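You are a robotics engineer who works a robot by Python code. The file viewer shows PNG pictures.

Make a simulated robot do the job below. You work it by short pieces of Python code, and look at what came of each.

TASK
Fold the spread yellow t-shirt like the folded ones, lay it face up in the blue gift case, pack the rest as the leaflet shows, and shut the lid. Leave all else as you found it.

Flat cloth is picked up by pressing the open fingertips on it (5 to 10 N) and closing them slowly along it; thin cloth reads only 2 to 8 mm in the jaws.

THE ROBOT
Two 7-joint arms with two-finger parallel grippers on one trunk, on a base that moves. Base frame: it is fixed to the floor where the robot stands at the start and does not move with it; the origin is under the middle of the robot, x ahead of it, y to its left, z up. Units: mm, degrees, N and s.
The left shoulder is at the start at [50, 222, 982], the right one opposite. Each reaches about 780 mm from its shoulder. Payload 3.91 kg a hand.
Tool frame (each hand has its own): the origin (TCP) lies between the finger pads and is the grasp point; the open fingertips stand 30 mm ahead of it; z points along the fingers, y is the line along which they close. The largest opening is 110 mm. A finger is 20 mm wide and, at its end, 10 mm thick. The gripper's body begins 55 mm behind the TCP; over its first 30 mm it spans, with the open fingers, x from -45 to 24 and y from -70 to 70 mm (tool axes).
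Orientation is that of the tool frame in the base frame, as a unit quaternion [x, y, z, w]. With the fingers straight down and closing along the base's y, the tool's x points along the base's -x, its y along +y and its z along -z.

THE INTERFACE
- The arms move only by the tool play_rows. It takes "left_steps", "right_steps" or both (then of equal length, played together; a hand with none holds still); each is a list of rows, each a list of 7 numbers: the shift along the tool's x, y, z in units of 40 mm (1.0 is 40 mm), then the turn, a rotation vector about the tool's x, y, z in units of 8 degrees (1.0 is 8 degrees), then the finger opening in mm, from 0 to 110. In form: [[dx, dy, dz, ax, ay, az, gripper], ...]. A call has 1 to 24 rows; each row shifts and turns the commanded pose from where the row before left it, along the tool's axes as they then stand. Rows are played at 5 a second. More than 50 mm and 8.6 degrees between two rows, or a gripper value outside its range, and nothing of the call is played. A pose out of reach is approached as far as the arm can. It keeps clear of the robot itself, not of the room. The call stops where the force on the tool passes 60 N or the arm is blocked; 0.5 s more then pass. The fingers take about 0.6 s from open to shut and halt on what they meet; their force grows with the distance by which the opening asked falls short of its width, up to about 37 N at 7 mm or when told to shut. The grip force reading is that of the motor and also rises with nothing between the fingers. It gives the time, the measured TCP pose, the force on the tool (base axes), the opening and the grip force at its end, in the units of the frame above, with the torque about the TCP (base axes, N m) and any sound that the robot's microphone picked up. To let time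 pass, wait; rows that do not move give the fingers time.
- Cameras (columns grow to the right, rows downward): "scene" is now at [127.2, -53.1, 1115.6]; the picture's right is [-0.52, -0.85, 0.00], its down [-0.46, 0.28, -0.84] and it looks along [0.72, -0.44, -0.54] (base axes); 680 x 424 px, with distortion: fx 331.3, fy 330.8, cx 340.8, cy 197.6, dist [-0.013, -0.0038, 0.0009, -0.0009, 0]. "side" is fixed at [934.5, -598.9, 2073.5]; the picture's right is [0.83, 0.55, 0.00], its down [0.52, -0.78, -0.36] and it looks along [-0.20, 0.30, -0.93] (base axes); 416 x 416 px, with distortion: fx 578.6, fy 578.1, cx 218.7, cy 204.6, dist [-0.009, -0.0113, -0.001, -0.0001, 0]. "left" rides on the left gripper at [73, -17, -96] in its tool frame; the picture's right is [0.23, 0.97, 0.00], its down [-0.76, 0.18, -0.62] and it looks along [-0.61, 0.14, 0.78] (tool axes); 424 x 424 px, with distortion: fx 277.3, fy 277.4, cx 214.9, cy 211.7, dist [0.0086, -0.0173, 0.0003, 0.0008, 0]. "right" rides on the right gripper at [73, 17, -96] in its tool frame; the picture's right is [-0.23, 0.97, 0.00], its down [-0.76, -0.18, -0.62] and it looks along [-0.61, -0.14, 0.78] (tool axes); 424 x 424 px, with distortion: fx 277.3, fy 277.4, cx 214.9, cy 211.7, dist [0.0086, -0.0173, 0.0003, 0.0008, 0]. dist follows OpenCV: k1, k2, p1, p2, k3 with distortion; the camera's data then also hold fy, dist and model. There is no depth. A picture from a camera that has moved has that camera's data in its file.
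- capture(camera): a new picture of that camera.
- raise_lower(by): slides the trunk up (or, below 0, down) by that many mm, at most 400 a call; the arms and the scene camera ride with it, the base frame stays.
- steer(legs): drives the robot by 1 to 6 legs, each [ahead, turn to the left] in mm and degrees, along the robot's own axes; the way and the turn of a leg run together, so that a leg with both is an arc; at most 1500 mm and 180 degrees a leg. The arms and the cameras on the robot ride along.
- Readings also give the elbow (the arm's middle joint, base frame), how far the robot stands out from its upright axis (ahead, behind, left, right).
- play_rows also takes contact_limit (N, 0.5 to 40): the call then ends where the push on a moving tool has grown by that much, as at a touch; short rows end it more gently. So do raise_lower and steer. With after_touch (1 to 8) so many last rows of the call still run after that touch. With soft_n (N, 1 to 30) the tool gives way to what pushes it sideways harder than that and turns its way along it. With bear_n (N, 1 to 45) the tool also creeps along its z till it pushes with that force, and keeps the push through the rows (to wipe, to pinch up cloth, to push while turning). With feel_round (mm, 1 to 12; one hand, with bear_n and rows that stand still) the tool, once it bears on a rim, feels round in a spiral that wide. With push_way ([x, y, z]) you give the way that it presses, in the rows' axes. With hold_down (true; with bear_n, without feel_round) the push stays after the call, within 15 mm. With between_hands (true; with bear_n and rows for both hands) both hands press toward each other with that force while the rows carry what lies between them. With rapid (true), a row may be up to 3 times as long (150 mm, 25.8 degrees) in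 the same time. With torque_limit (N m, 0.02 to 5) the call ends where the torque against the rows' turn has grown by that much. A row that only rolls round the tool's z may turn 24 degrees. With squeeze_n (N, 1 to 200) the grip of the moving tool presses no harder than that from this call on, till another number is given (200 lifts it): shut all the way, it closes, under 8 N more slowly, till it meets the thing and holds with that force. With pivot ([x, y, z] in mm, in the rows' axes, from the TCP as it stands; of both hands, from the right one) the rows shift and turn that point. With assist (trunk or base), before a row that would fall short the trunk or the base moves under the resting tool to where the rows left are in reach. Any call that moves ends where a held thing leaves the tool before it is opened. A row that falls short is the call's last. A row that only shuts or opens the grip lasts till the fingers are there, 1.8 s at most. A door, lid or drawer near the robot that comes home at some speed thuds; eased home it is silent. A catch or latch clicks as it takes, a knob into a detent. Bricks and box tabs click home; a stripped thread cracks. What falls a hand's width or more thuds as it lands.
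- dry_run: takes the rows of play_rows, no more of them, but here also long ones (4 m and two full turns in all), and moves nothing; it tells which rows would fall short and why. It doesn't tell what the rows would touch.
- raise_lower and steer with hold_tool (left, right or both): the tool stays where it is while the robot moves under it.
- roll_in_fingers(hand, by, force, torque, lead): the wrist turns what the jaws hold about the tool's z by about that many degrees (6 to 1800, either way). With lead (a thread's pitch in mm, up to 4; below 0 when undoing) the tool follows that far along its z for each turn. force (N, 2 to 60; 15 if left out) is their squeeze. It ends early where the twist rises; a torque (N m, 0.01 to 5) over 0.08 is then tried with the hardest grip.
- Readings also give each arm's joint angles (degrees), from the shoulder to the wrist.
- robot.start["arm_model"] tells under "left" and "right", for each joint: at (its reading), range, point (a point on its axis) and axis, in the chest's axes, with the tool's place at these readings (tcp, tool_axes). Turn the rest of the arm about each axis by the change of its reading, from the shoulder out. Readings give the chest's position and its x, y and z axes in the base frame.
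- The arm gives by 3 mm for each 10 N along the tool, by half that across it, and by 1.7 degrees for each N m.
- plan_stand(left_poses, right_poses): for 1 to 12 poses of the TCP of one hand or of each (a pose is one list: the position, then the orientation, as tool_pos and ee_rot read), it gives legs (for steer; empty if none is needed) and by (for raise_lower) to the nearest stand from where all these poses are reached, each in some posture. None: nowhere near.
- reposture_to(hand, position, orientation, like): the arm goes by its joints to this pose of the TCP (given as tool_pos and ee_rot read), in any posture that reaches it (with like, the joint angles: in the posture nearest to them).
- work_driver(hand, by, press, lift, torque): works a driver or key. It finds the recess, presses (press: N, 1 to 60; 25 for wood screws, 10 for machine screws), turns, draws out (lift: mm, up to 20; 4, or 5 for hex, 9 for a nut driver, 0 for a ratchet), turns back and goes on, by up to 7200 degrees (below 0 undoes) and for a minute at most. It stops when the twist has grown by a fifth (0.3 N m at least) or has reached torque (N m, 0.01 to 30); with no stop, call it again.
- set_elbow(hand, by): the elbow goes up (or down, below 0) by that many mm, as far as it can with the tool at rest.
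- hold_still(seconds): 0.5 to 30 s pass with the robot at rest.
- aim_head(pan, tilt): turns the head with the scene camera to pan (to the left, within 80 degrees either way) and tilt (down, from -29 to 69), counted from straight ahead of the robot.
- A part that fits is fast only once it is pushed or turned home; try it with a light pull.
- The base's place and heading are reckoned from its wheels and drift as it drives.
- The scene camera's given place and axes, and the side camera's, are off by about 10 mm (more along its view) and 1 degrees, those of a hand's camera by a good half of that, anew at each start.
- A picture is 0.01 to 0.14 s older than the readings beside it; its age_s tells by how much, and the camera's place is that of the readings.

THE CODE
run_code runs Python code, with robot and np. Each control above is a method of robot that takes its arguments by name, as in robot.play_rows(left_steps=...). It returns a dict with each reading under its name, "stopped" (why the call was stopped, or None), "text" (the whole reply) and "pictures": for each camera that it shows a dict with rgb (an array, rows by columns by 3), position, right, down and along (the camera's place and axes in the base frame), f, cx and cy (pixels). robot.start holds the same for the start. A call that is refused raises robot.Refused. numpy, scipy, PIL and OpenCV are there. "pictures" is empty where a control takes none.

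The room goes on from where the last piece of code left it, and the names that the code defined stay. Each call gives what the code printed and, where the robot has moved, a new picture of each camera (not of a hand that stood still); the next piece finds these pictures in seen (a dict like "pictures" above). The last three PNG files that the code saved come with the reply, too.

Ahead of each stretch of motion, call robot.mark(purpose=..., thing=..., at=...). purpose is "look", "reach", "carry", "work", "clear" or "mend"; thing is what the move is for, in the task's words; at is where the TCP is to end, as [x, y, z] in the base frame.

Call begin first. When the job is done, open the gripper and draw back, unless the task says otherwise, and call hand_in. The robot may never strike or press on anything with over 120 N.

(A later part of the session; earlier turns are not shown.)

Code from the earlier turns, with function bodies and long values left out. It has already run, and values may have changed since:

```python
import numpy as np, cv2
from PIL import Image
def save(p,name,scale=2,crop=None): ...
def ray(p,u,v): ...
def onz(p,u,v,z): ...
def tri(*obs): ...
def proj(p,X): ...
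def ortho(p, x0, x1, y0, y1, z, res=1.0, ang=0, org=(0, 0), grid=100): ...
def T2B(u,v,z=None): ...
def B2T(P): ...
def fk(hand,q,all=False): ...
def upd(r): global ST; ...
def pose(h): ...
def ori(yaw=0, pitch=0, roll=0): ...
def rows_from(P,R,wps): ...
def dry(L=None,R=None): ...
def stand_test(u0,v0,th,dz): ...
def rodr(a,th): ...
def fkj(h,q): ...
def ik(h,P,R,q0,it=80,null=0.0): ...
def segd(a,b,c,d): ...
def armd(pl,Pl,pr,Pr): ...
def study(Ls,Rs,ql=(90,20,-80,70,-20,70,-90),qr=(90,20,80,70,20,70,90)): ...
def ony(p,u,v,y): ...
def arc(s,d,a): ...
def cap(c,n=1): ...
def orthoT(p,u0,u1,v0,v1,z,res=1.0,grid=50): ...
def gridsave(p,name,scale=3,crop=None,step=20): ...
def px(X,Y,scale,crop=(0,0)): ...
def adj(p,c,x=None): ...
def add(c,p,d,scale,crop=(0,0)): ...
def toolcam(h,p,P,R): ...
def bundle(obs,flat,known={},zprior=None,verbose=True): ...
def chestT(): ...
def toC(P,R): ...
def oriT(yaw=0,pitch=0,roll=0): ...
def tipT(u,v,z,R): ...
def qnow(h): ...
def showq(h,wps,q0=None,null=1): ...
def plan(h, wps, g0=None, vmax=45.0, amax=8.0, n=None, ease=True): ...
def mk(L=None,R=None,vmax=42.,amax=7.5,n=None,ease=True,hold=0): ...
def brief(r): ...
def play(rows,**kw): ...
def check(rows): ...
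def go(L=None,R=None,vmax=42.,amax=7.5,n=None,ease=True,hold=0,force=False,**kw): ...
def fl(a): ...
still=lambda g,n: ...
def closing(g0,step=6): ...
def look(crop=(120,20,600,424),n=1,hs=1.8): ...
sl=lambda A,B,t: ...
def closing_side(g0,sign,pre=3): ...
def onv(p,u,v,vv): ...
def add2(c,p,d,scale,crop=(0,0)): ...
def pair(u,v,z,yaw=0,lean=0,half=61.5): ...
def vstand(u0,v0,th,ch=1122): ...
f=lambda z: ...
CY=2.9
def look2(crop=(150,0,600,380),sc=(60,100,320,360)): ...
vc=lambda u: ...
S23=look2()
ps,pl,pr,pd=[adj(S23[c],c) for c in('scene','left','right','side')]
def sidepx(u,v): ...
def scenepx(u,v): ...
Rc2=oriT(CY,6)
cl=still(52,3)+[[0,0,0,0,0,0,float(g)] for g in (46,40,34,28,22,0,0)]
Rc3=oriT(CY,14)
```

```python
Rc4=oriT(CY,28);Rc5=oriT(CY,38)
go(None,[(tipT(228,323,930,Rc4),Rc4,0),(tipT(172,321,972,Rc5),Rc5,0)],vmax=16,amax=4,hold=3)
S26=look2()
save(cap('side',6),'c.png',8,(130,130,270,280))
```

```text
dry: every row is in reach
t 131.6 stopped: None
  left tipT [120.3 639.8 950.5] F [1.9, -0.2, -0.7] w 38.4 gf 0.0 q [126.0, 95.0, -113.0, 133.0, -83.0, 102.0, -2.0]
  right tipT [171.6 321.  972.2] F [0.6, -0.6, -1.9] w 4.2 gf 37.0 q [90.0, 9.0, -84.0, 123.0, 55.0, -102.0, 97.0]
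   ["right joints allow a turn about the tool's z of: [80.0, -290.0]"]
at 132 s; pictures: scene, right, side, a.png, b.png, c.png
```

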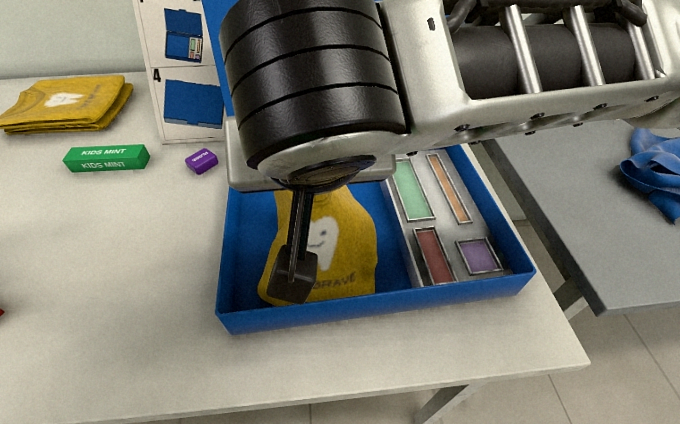

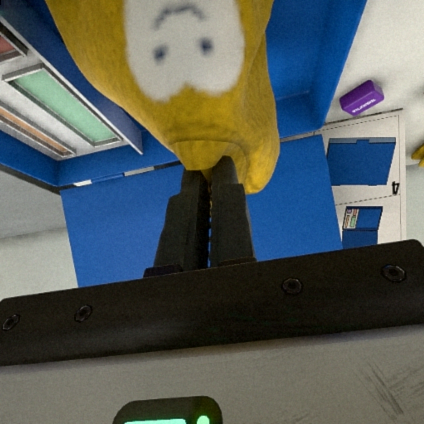

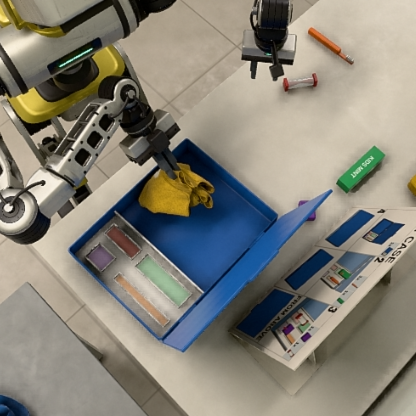

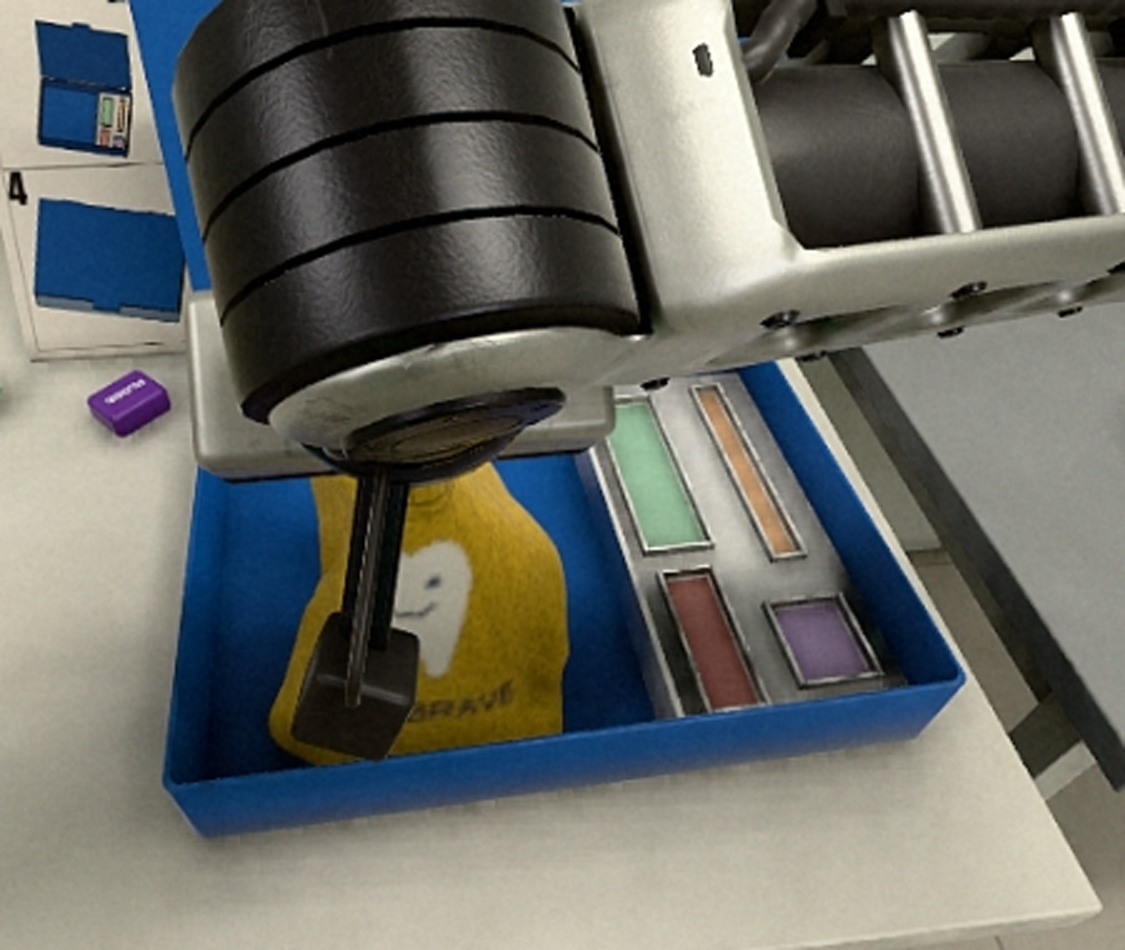

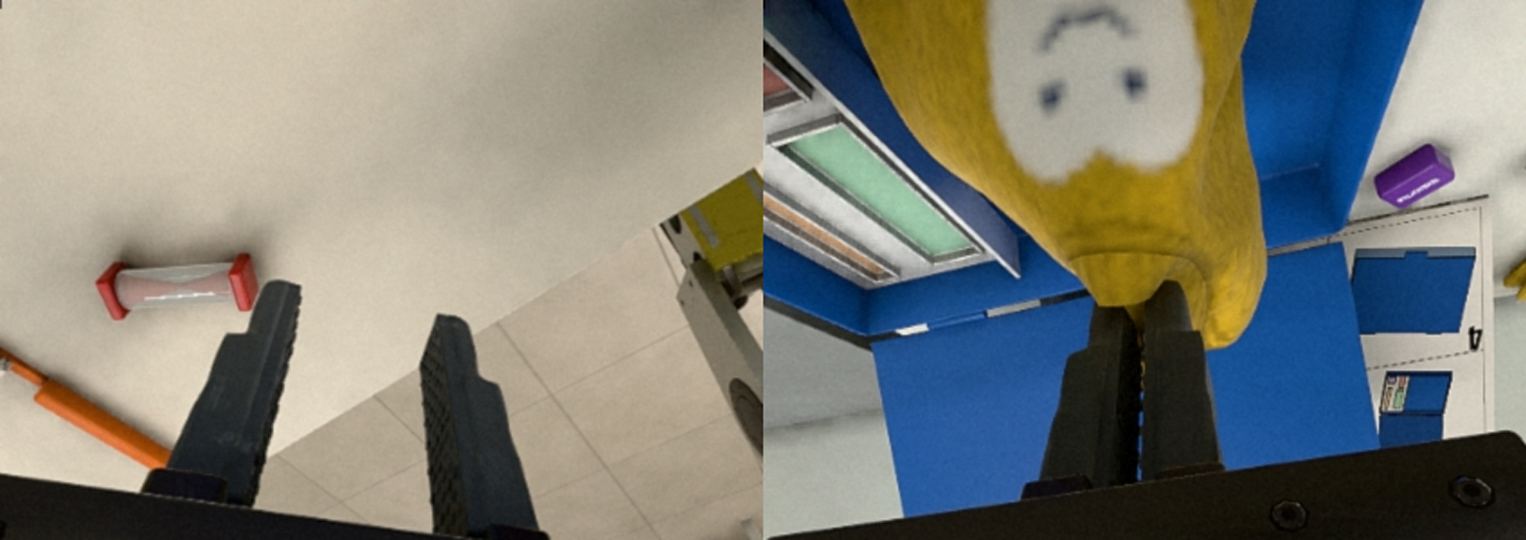

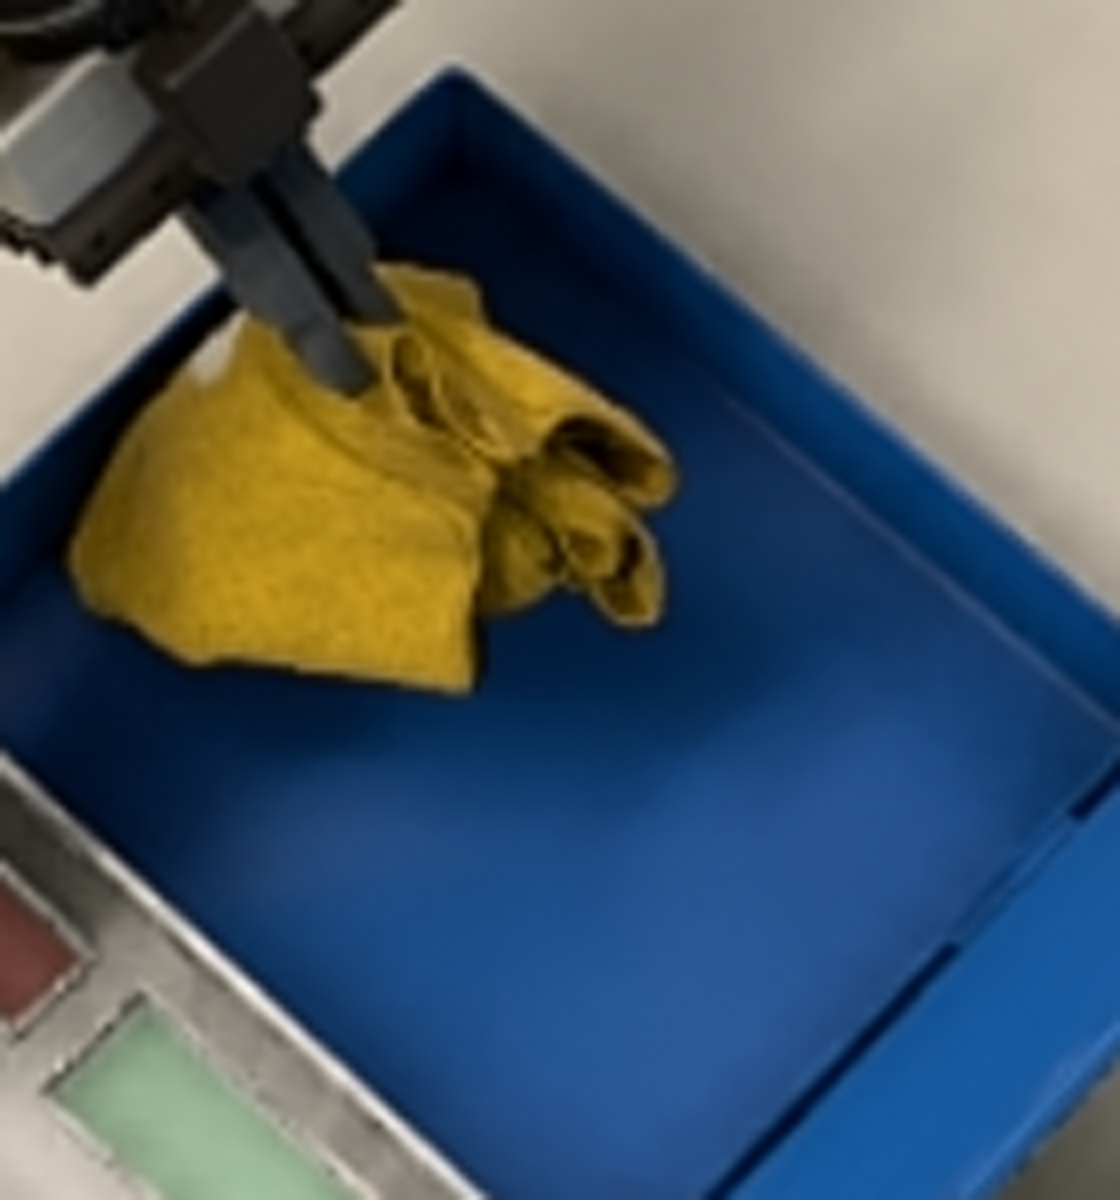

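```python
go(None,[(tipT(232,323,932,Rc4),Rc4,0),(tipT(275,325,880,Rc3),Rc3,0)],vmax=14,amax=4,hold=2)
S27=look2()
save(cap('side',6),'c.png',10,(150,160,270,280))
```

```text
dry: every row is in reach
t 135.0 stopped: None
  left tipT [120.2 639.8 950.5] F [2.1, -0.5, -0.4] w 38.4 gf 0.0 q [126.0, 95.0, -113.0, 133.0, -83.0, 102.0, -2.0]
  right tipT [275.2 325.3 880.8] F [-1.0, 1.0, 0.8] w 4.2 gf 37.5 q [81.0, 3.0, -84.0, 81.0, 67.0, -88.0, 65.0]
   ["right joints allow a turn about the tool's z of: [140.0, -240.0]"]
at 135 s; pictures: scene, right, side, a.png, b.png, c.png
```

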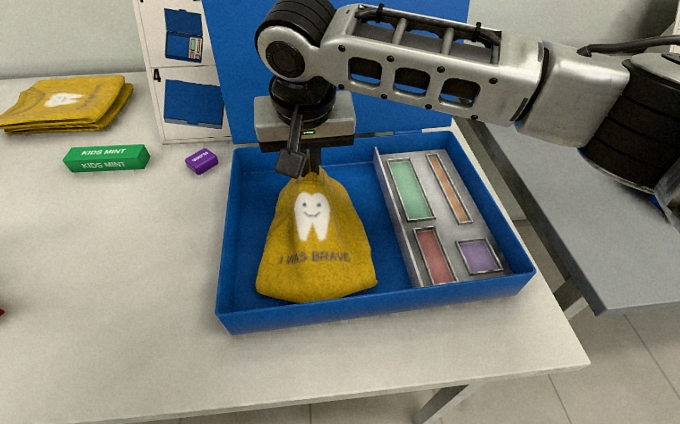

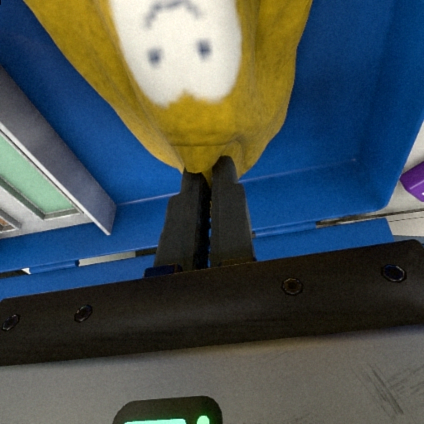

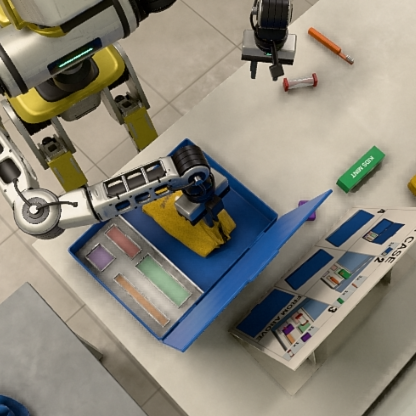

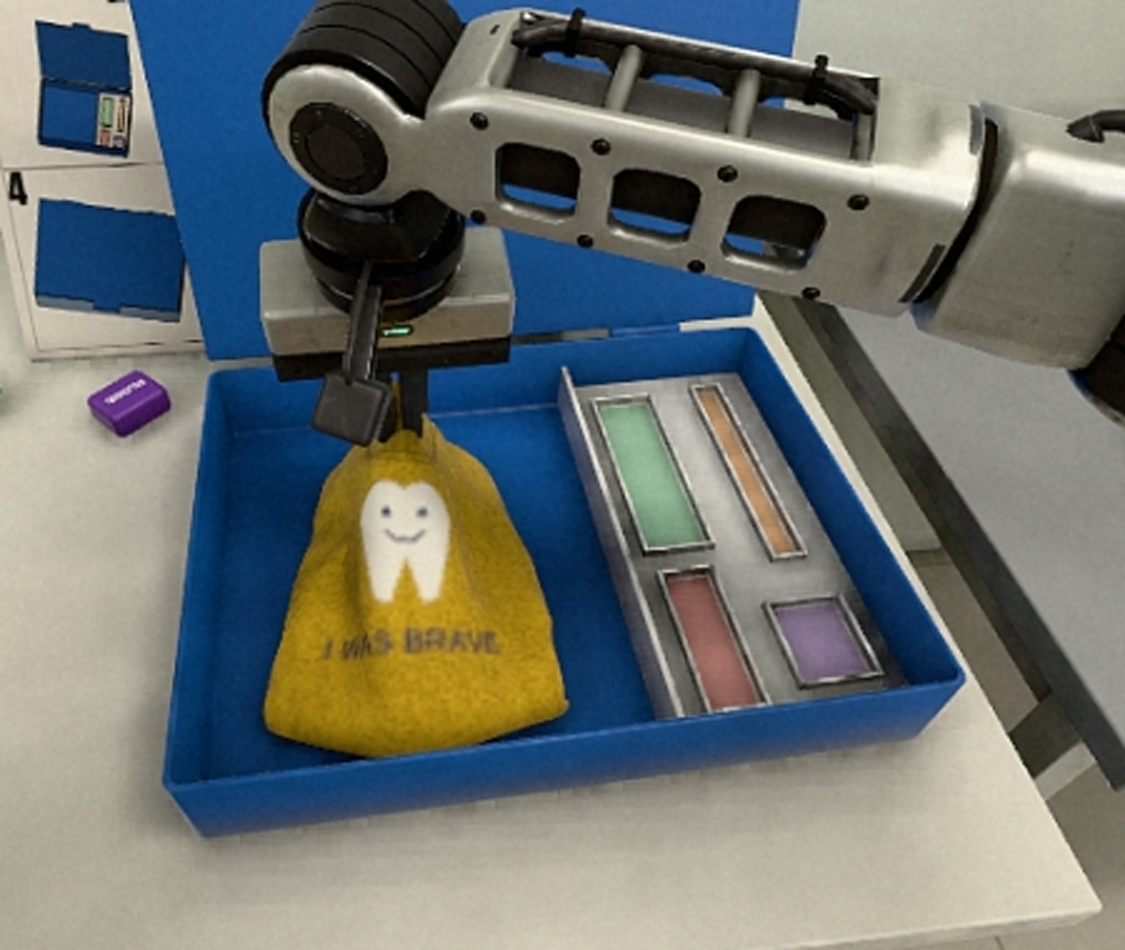

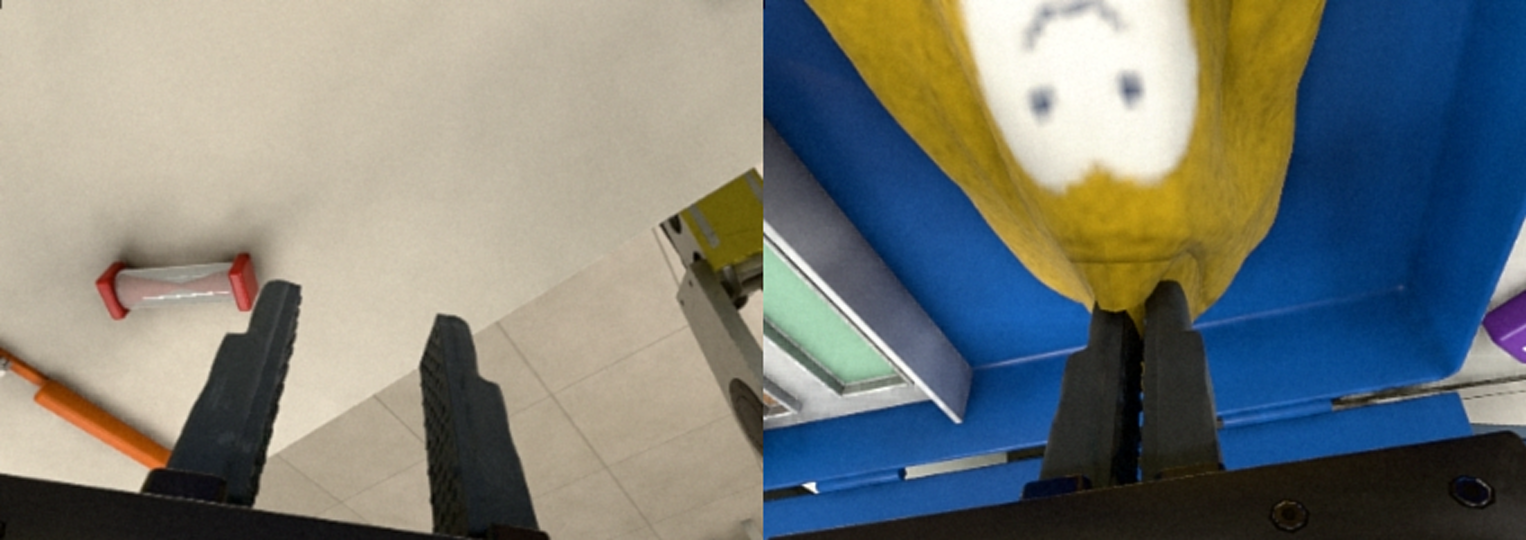

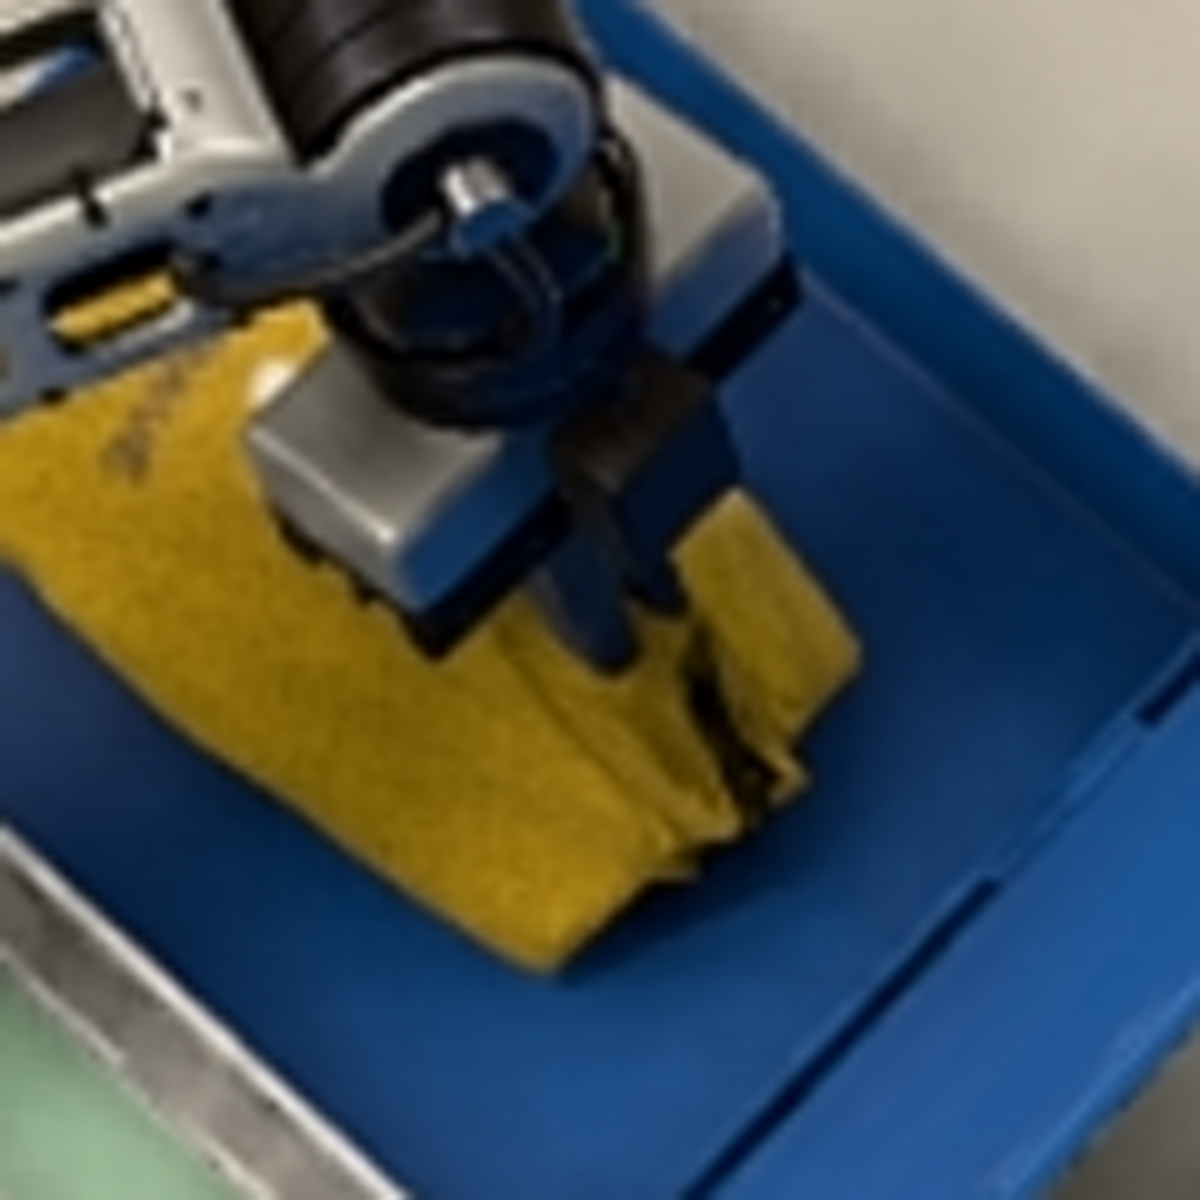

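```python
go(None,[(tipT(293,326,850,Rc2),Rc2,0)],vmax=8,amax=3,hold=2)
S28=look2()
save(cap('side',6),'c.png',10,(150,160,270,280))
```

```text
dry: every row is in reach
t 136.9 stopped: None
  left tipT [120.2 639.9 950.4] F [1.3, -0.7, -0.7] w 38.4 gf 0.1 q [126.0, 95.0, -113.0, 133.0, -83.0, 102.0, -2.0]
  right tipT [293.2 326.7 850. ] F [0.7, 2.3, 1.3] w 4.2 gf 37.2 q [80.0, -3.0, -84.0, 63.0, 74.0, -87.0, 54.0]
   ["right joints allow a turn about the tool's z of: [120.0, -220.0]"]
at 137 s; pictures: scene, right, side, a.png, b.png, c.png
```

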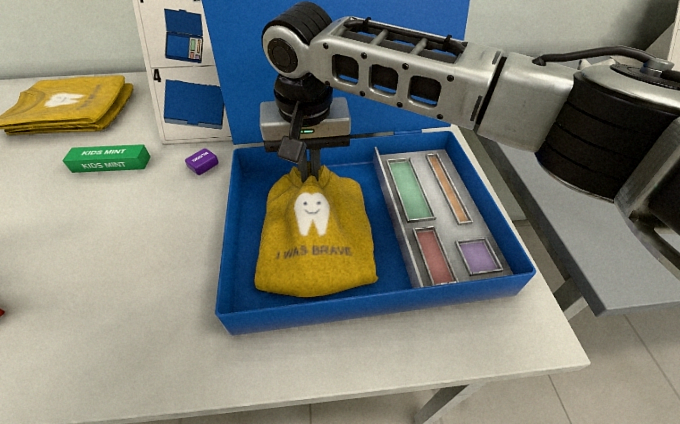

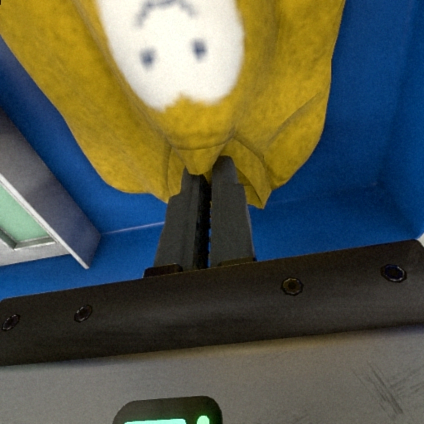

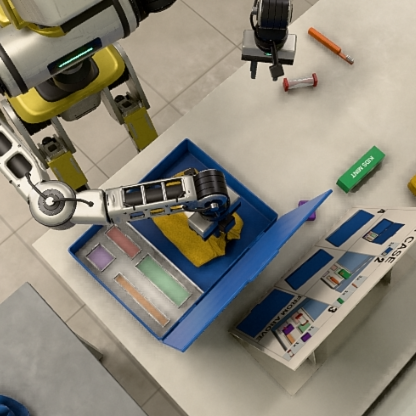

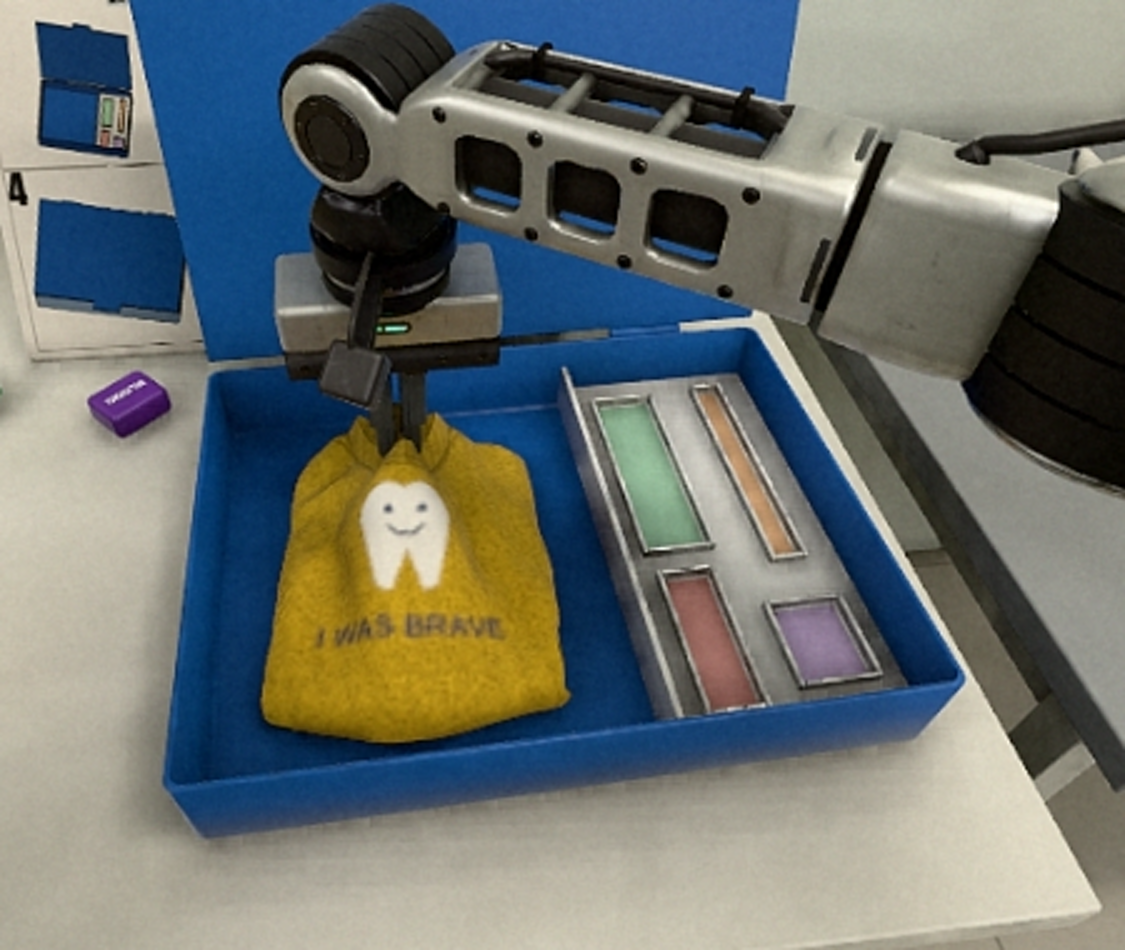

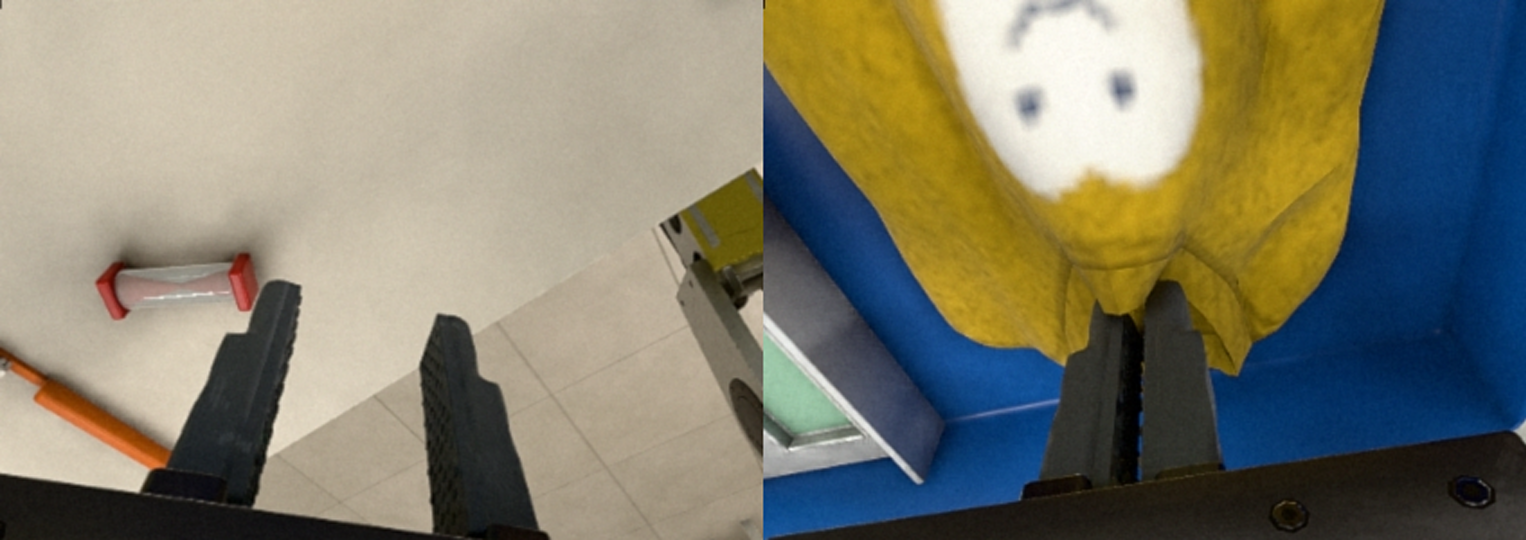

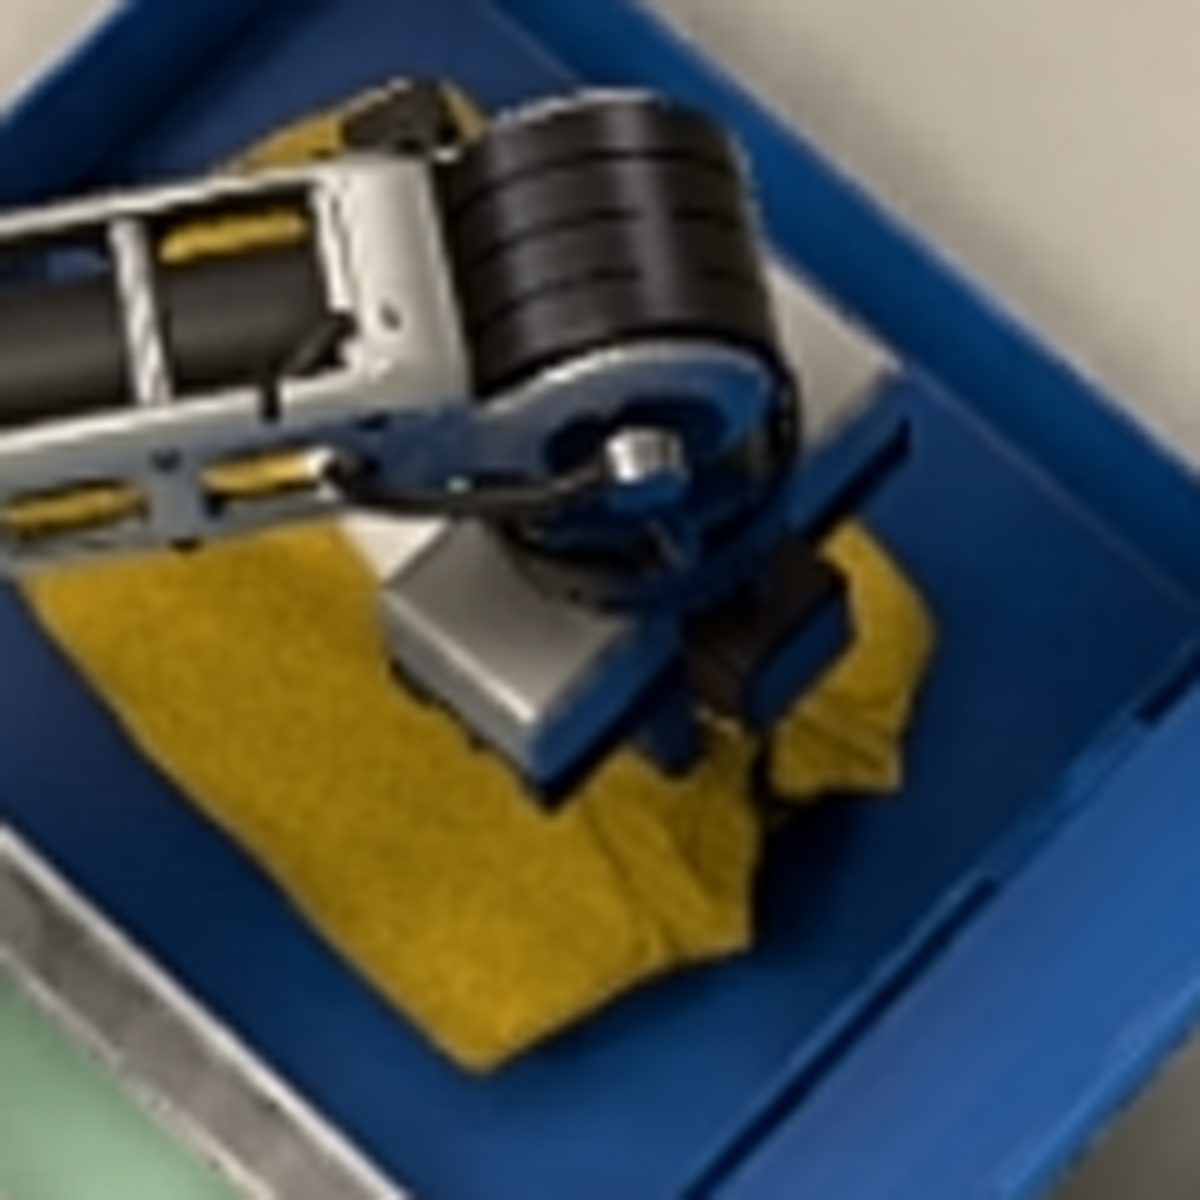

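```python
go(None,[(tipT(301,327,828,Rc2),Rc2,0),(tipT(303,327,818,Rc2),Rc2,0)],vmax=8,amax=3,hold=1)
S29=look2()
save(cap('side',6),'c.png',10,(150,160,270,280))
```

```text
dry: every row is in reach
t 138.3 stopped: None
  left tipT [119.8 639.9 950.7] F [1.3, -0.7, -0.8] w 38.4 gf 0.1 q [126.0, 95.0, -113.0, 133.0, -83.0, 102.0, -2.0]
  right tipT [302.5 326.7 820.7] F [-1.5, -0.6, 6.8] w 4.2 gf 37.0 q [77.0, -5.0, -86.0, 58.0, 71.0, -84.0, 52.0]
   ["right joints allow a turn about the tool's z of: [120.0, -220.0]"]
at 138 s; pictures: scene, right, side, a.png, b.png, c.png
```

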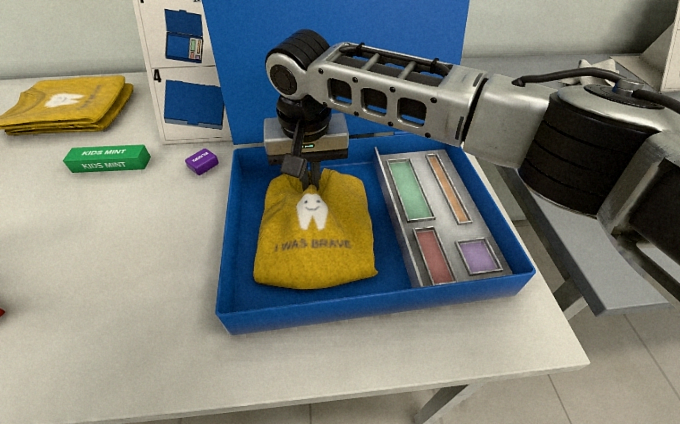

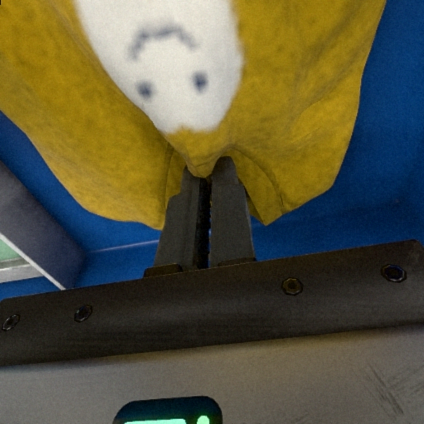

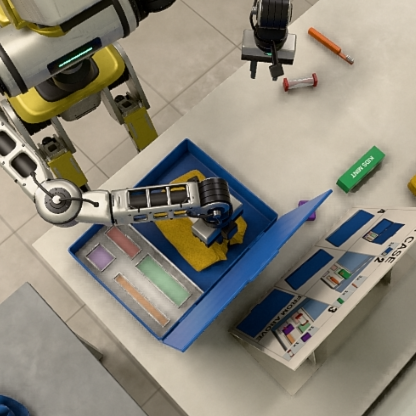

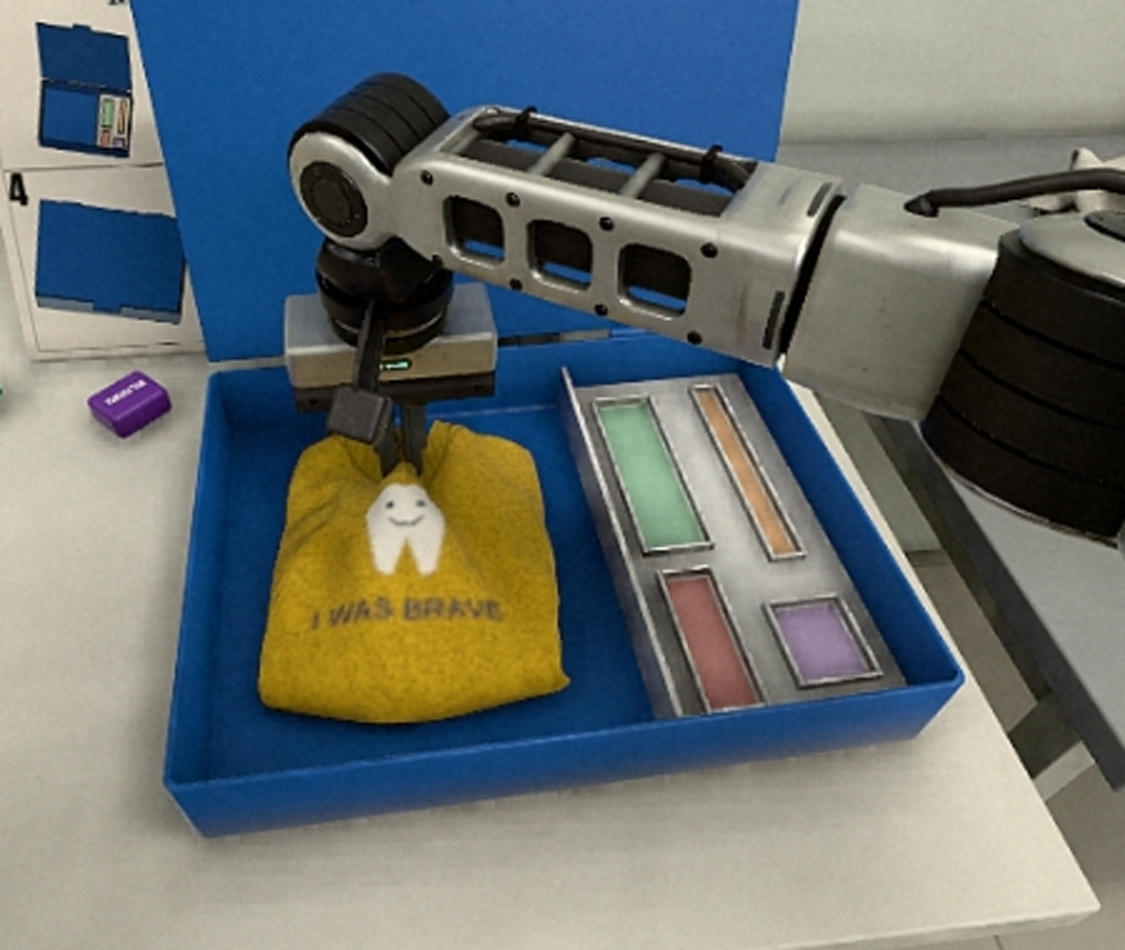

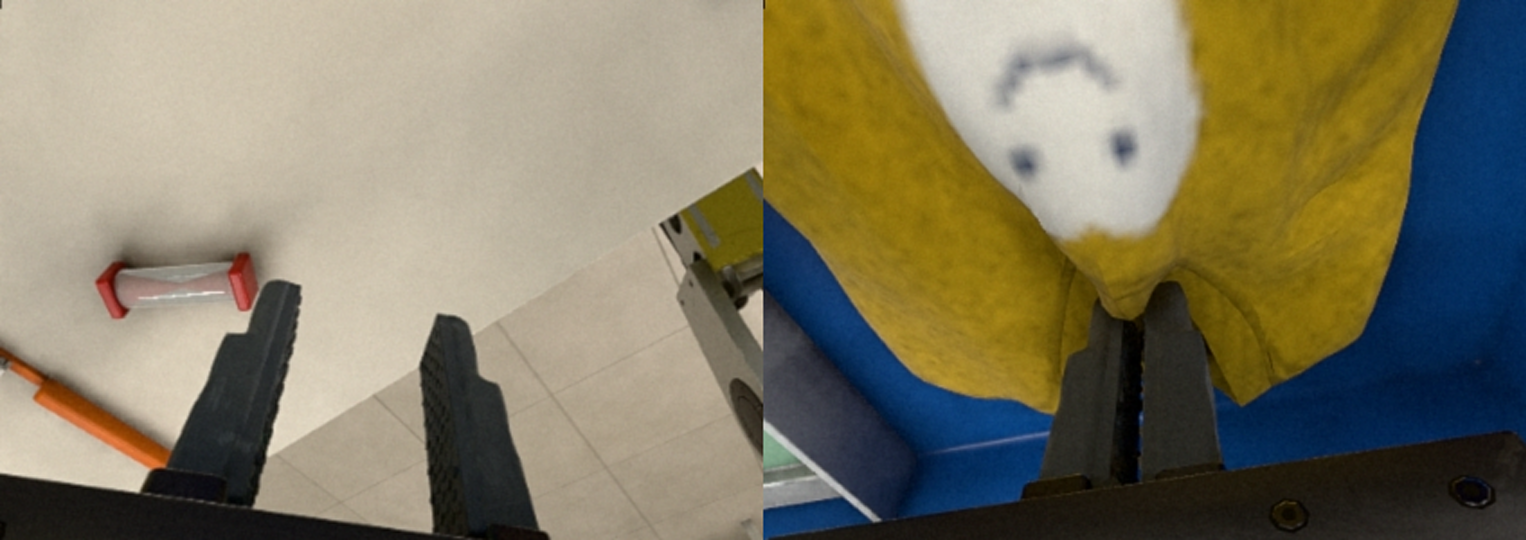

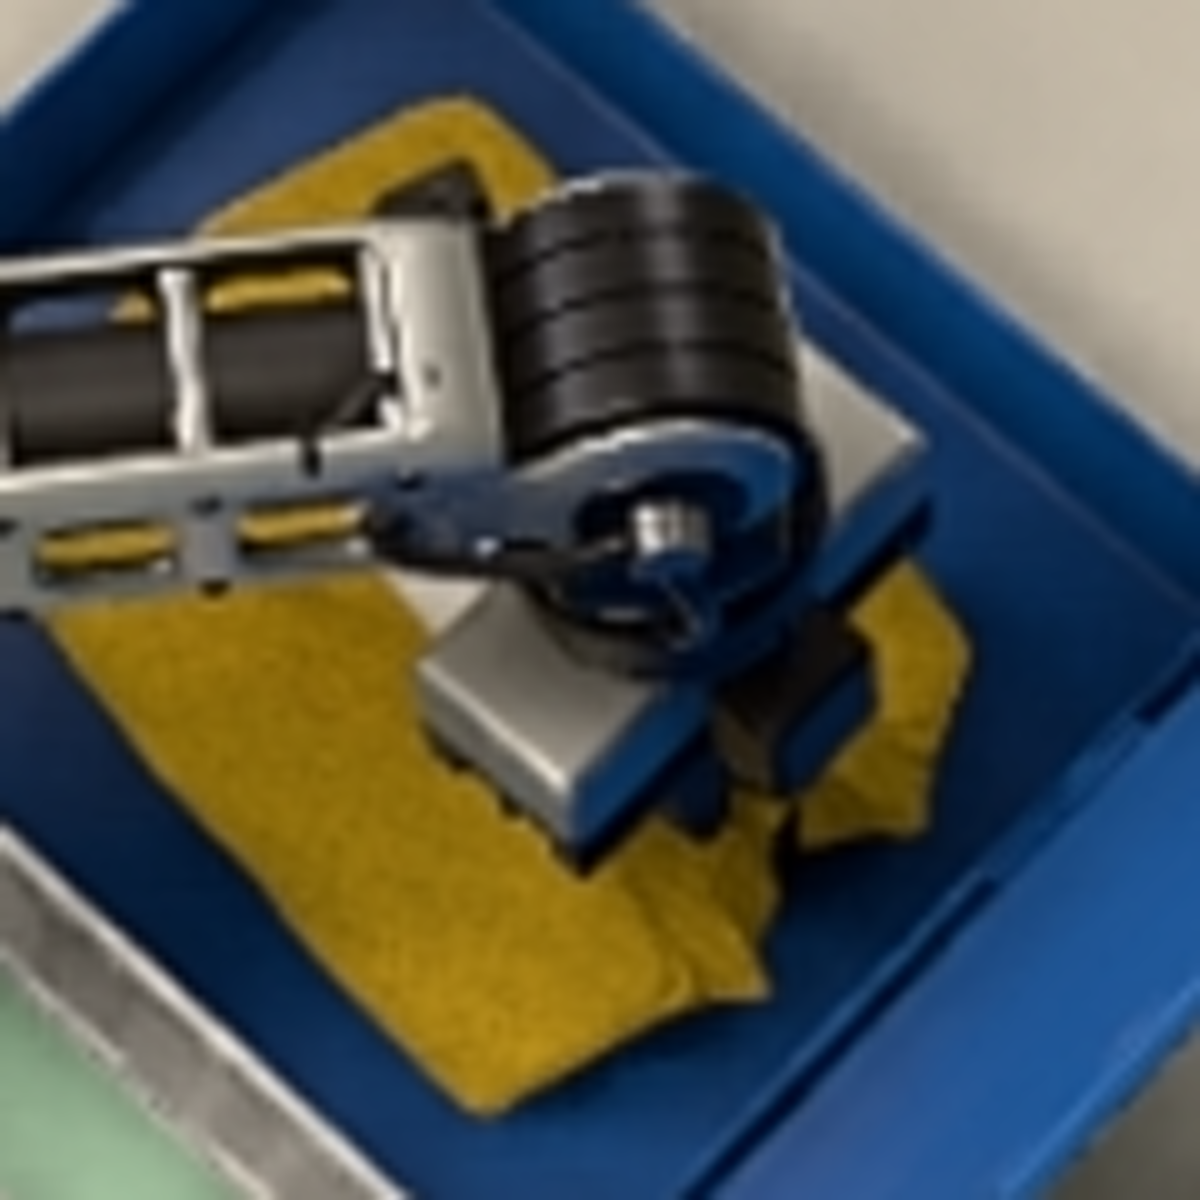

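```python
r=play(dict(right_steps=[[0,0,0,0,0,0,float(g)] for g in (16,26,36,46,54)]),bear_n=4)
Rr0=oriT(25,15)
go(None,[(tipT(300,326,865,Rc2),Rc2,58),(tipT(225,230,915,Rr0),Rr0,60)],vmax=30)
S30=look2()
S30['side']=cap('side',6)
ims=[orthoT(adj(S30[c],c),60,380,180,470,822,0.4) for c in('side','scene')]
Image.fromarray(np.hstack(ims)).save('c.png')
```

```text
t 139.6 stopped: None
  left tipT [120.  639.8 950.3] F [1.3, -0.7, -0.7] w 38.4 gf 0.0 q [126.0, 95.0, -113.0, 133.0, -83.0, 102.0, -2.0]
  right tipT [302.8 326.1 818. ] F [-1.1, 0.7, 2.3] w 53.4 gf 0.0 q [77.0, -5.0, -86.0, 58.0, 71.0, -84.0, 52.0]
   ["right joints allow a turn about the tool's z of: [120.0, -220.0]"]
dry: every row is in reach
t 141.8 stopped: None
  left tipT [120.1 640.  950.2] F [1.9, 0.7, 0.7] w 38.4 gf 0.1 q [126.0, 95.0, -113.0, 133.0, -83.0, 102.0, -2.0]
  right tipT [224.9 229.3 915.1] F [0.6, 0.1, 0.9] w 60.6 gf 0.0 q [81.0, 27.0, -79.0, 107.0, 74.0, -88.0, 44.0]
   ["right joints allow a turn about the tool's z of: [140.0, -210.0]"]
at 142 s; pictures: scene, right, side, a.png, b.png, c.png
```

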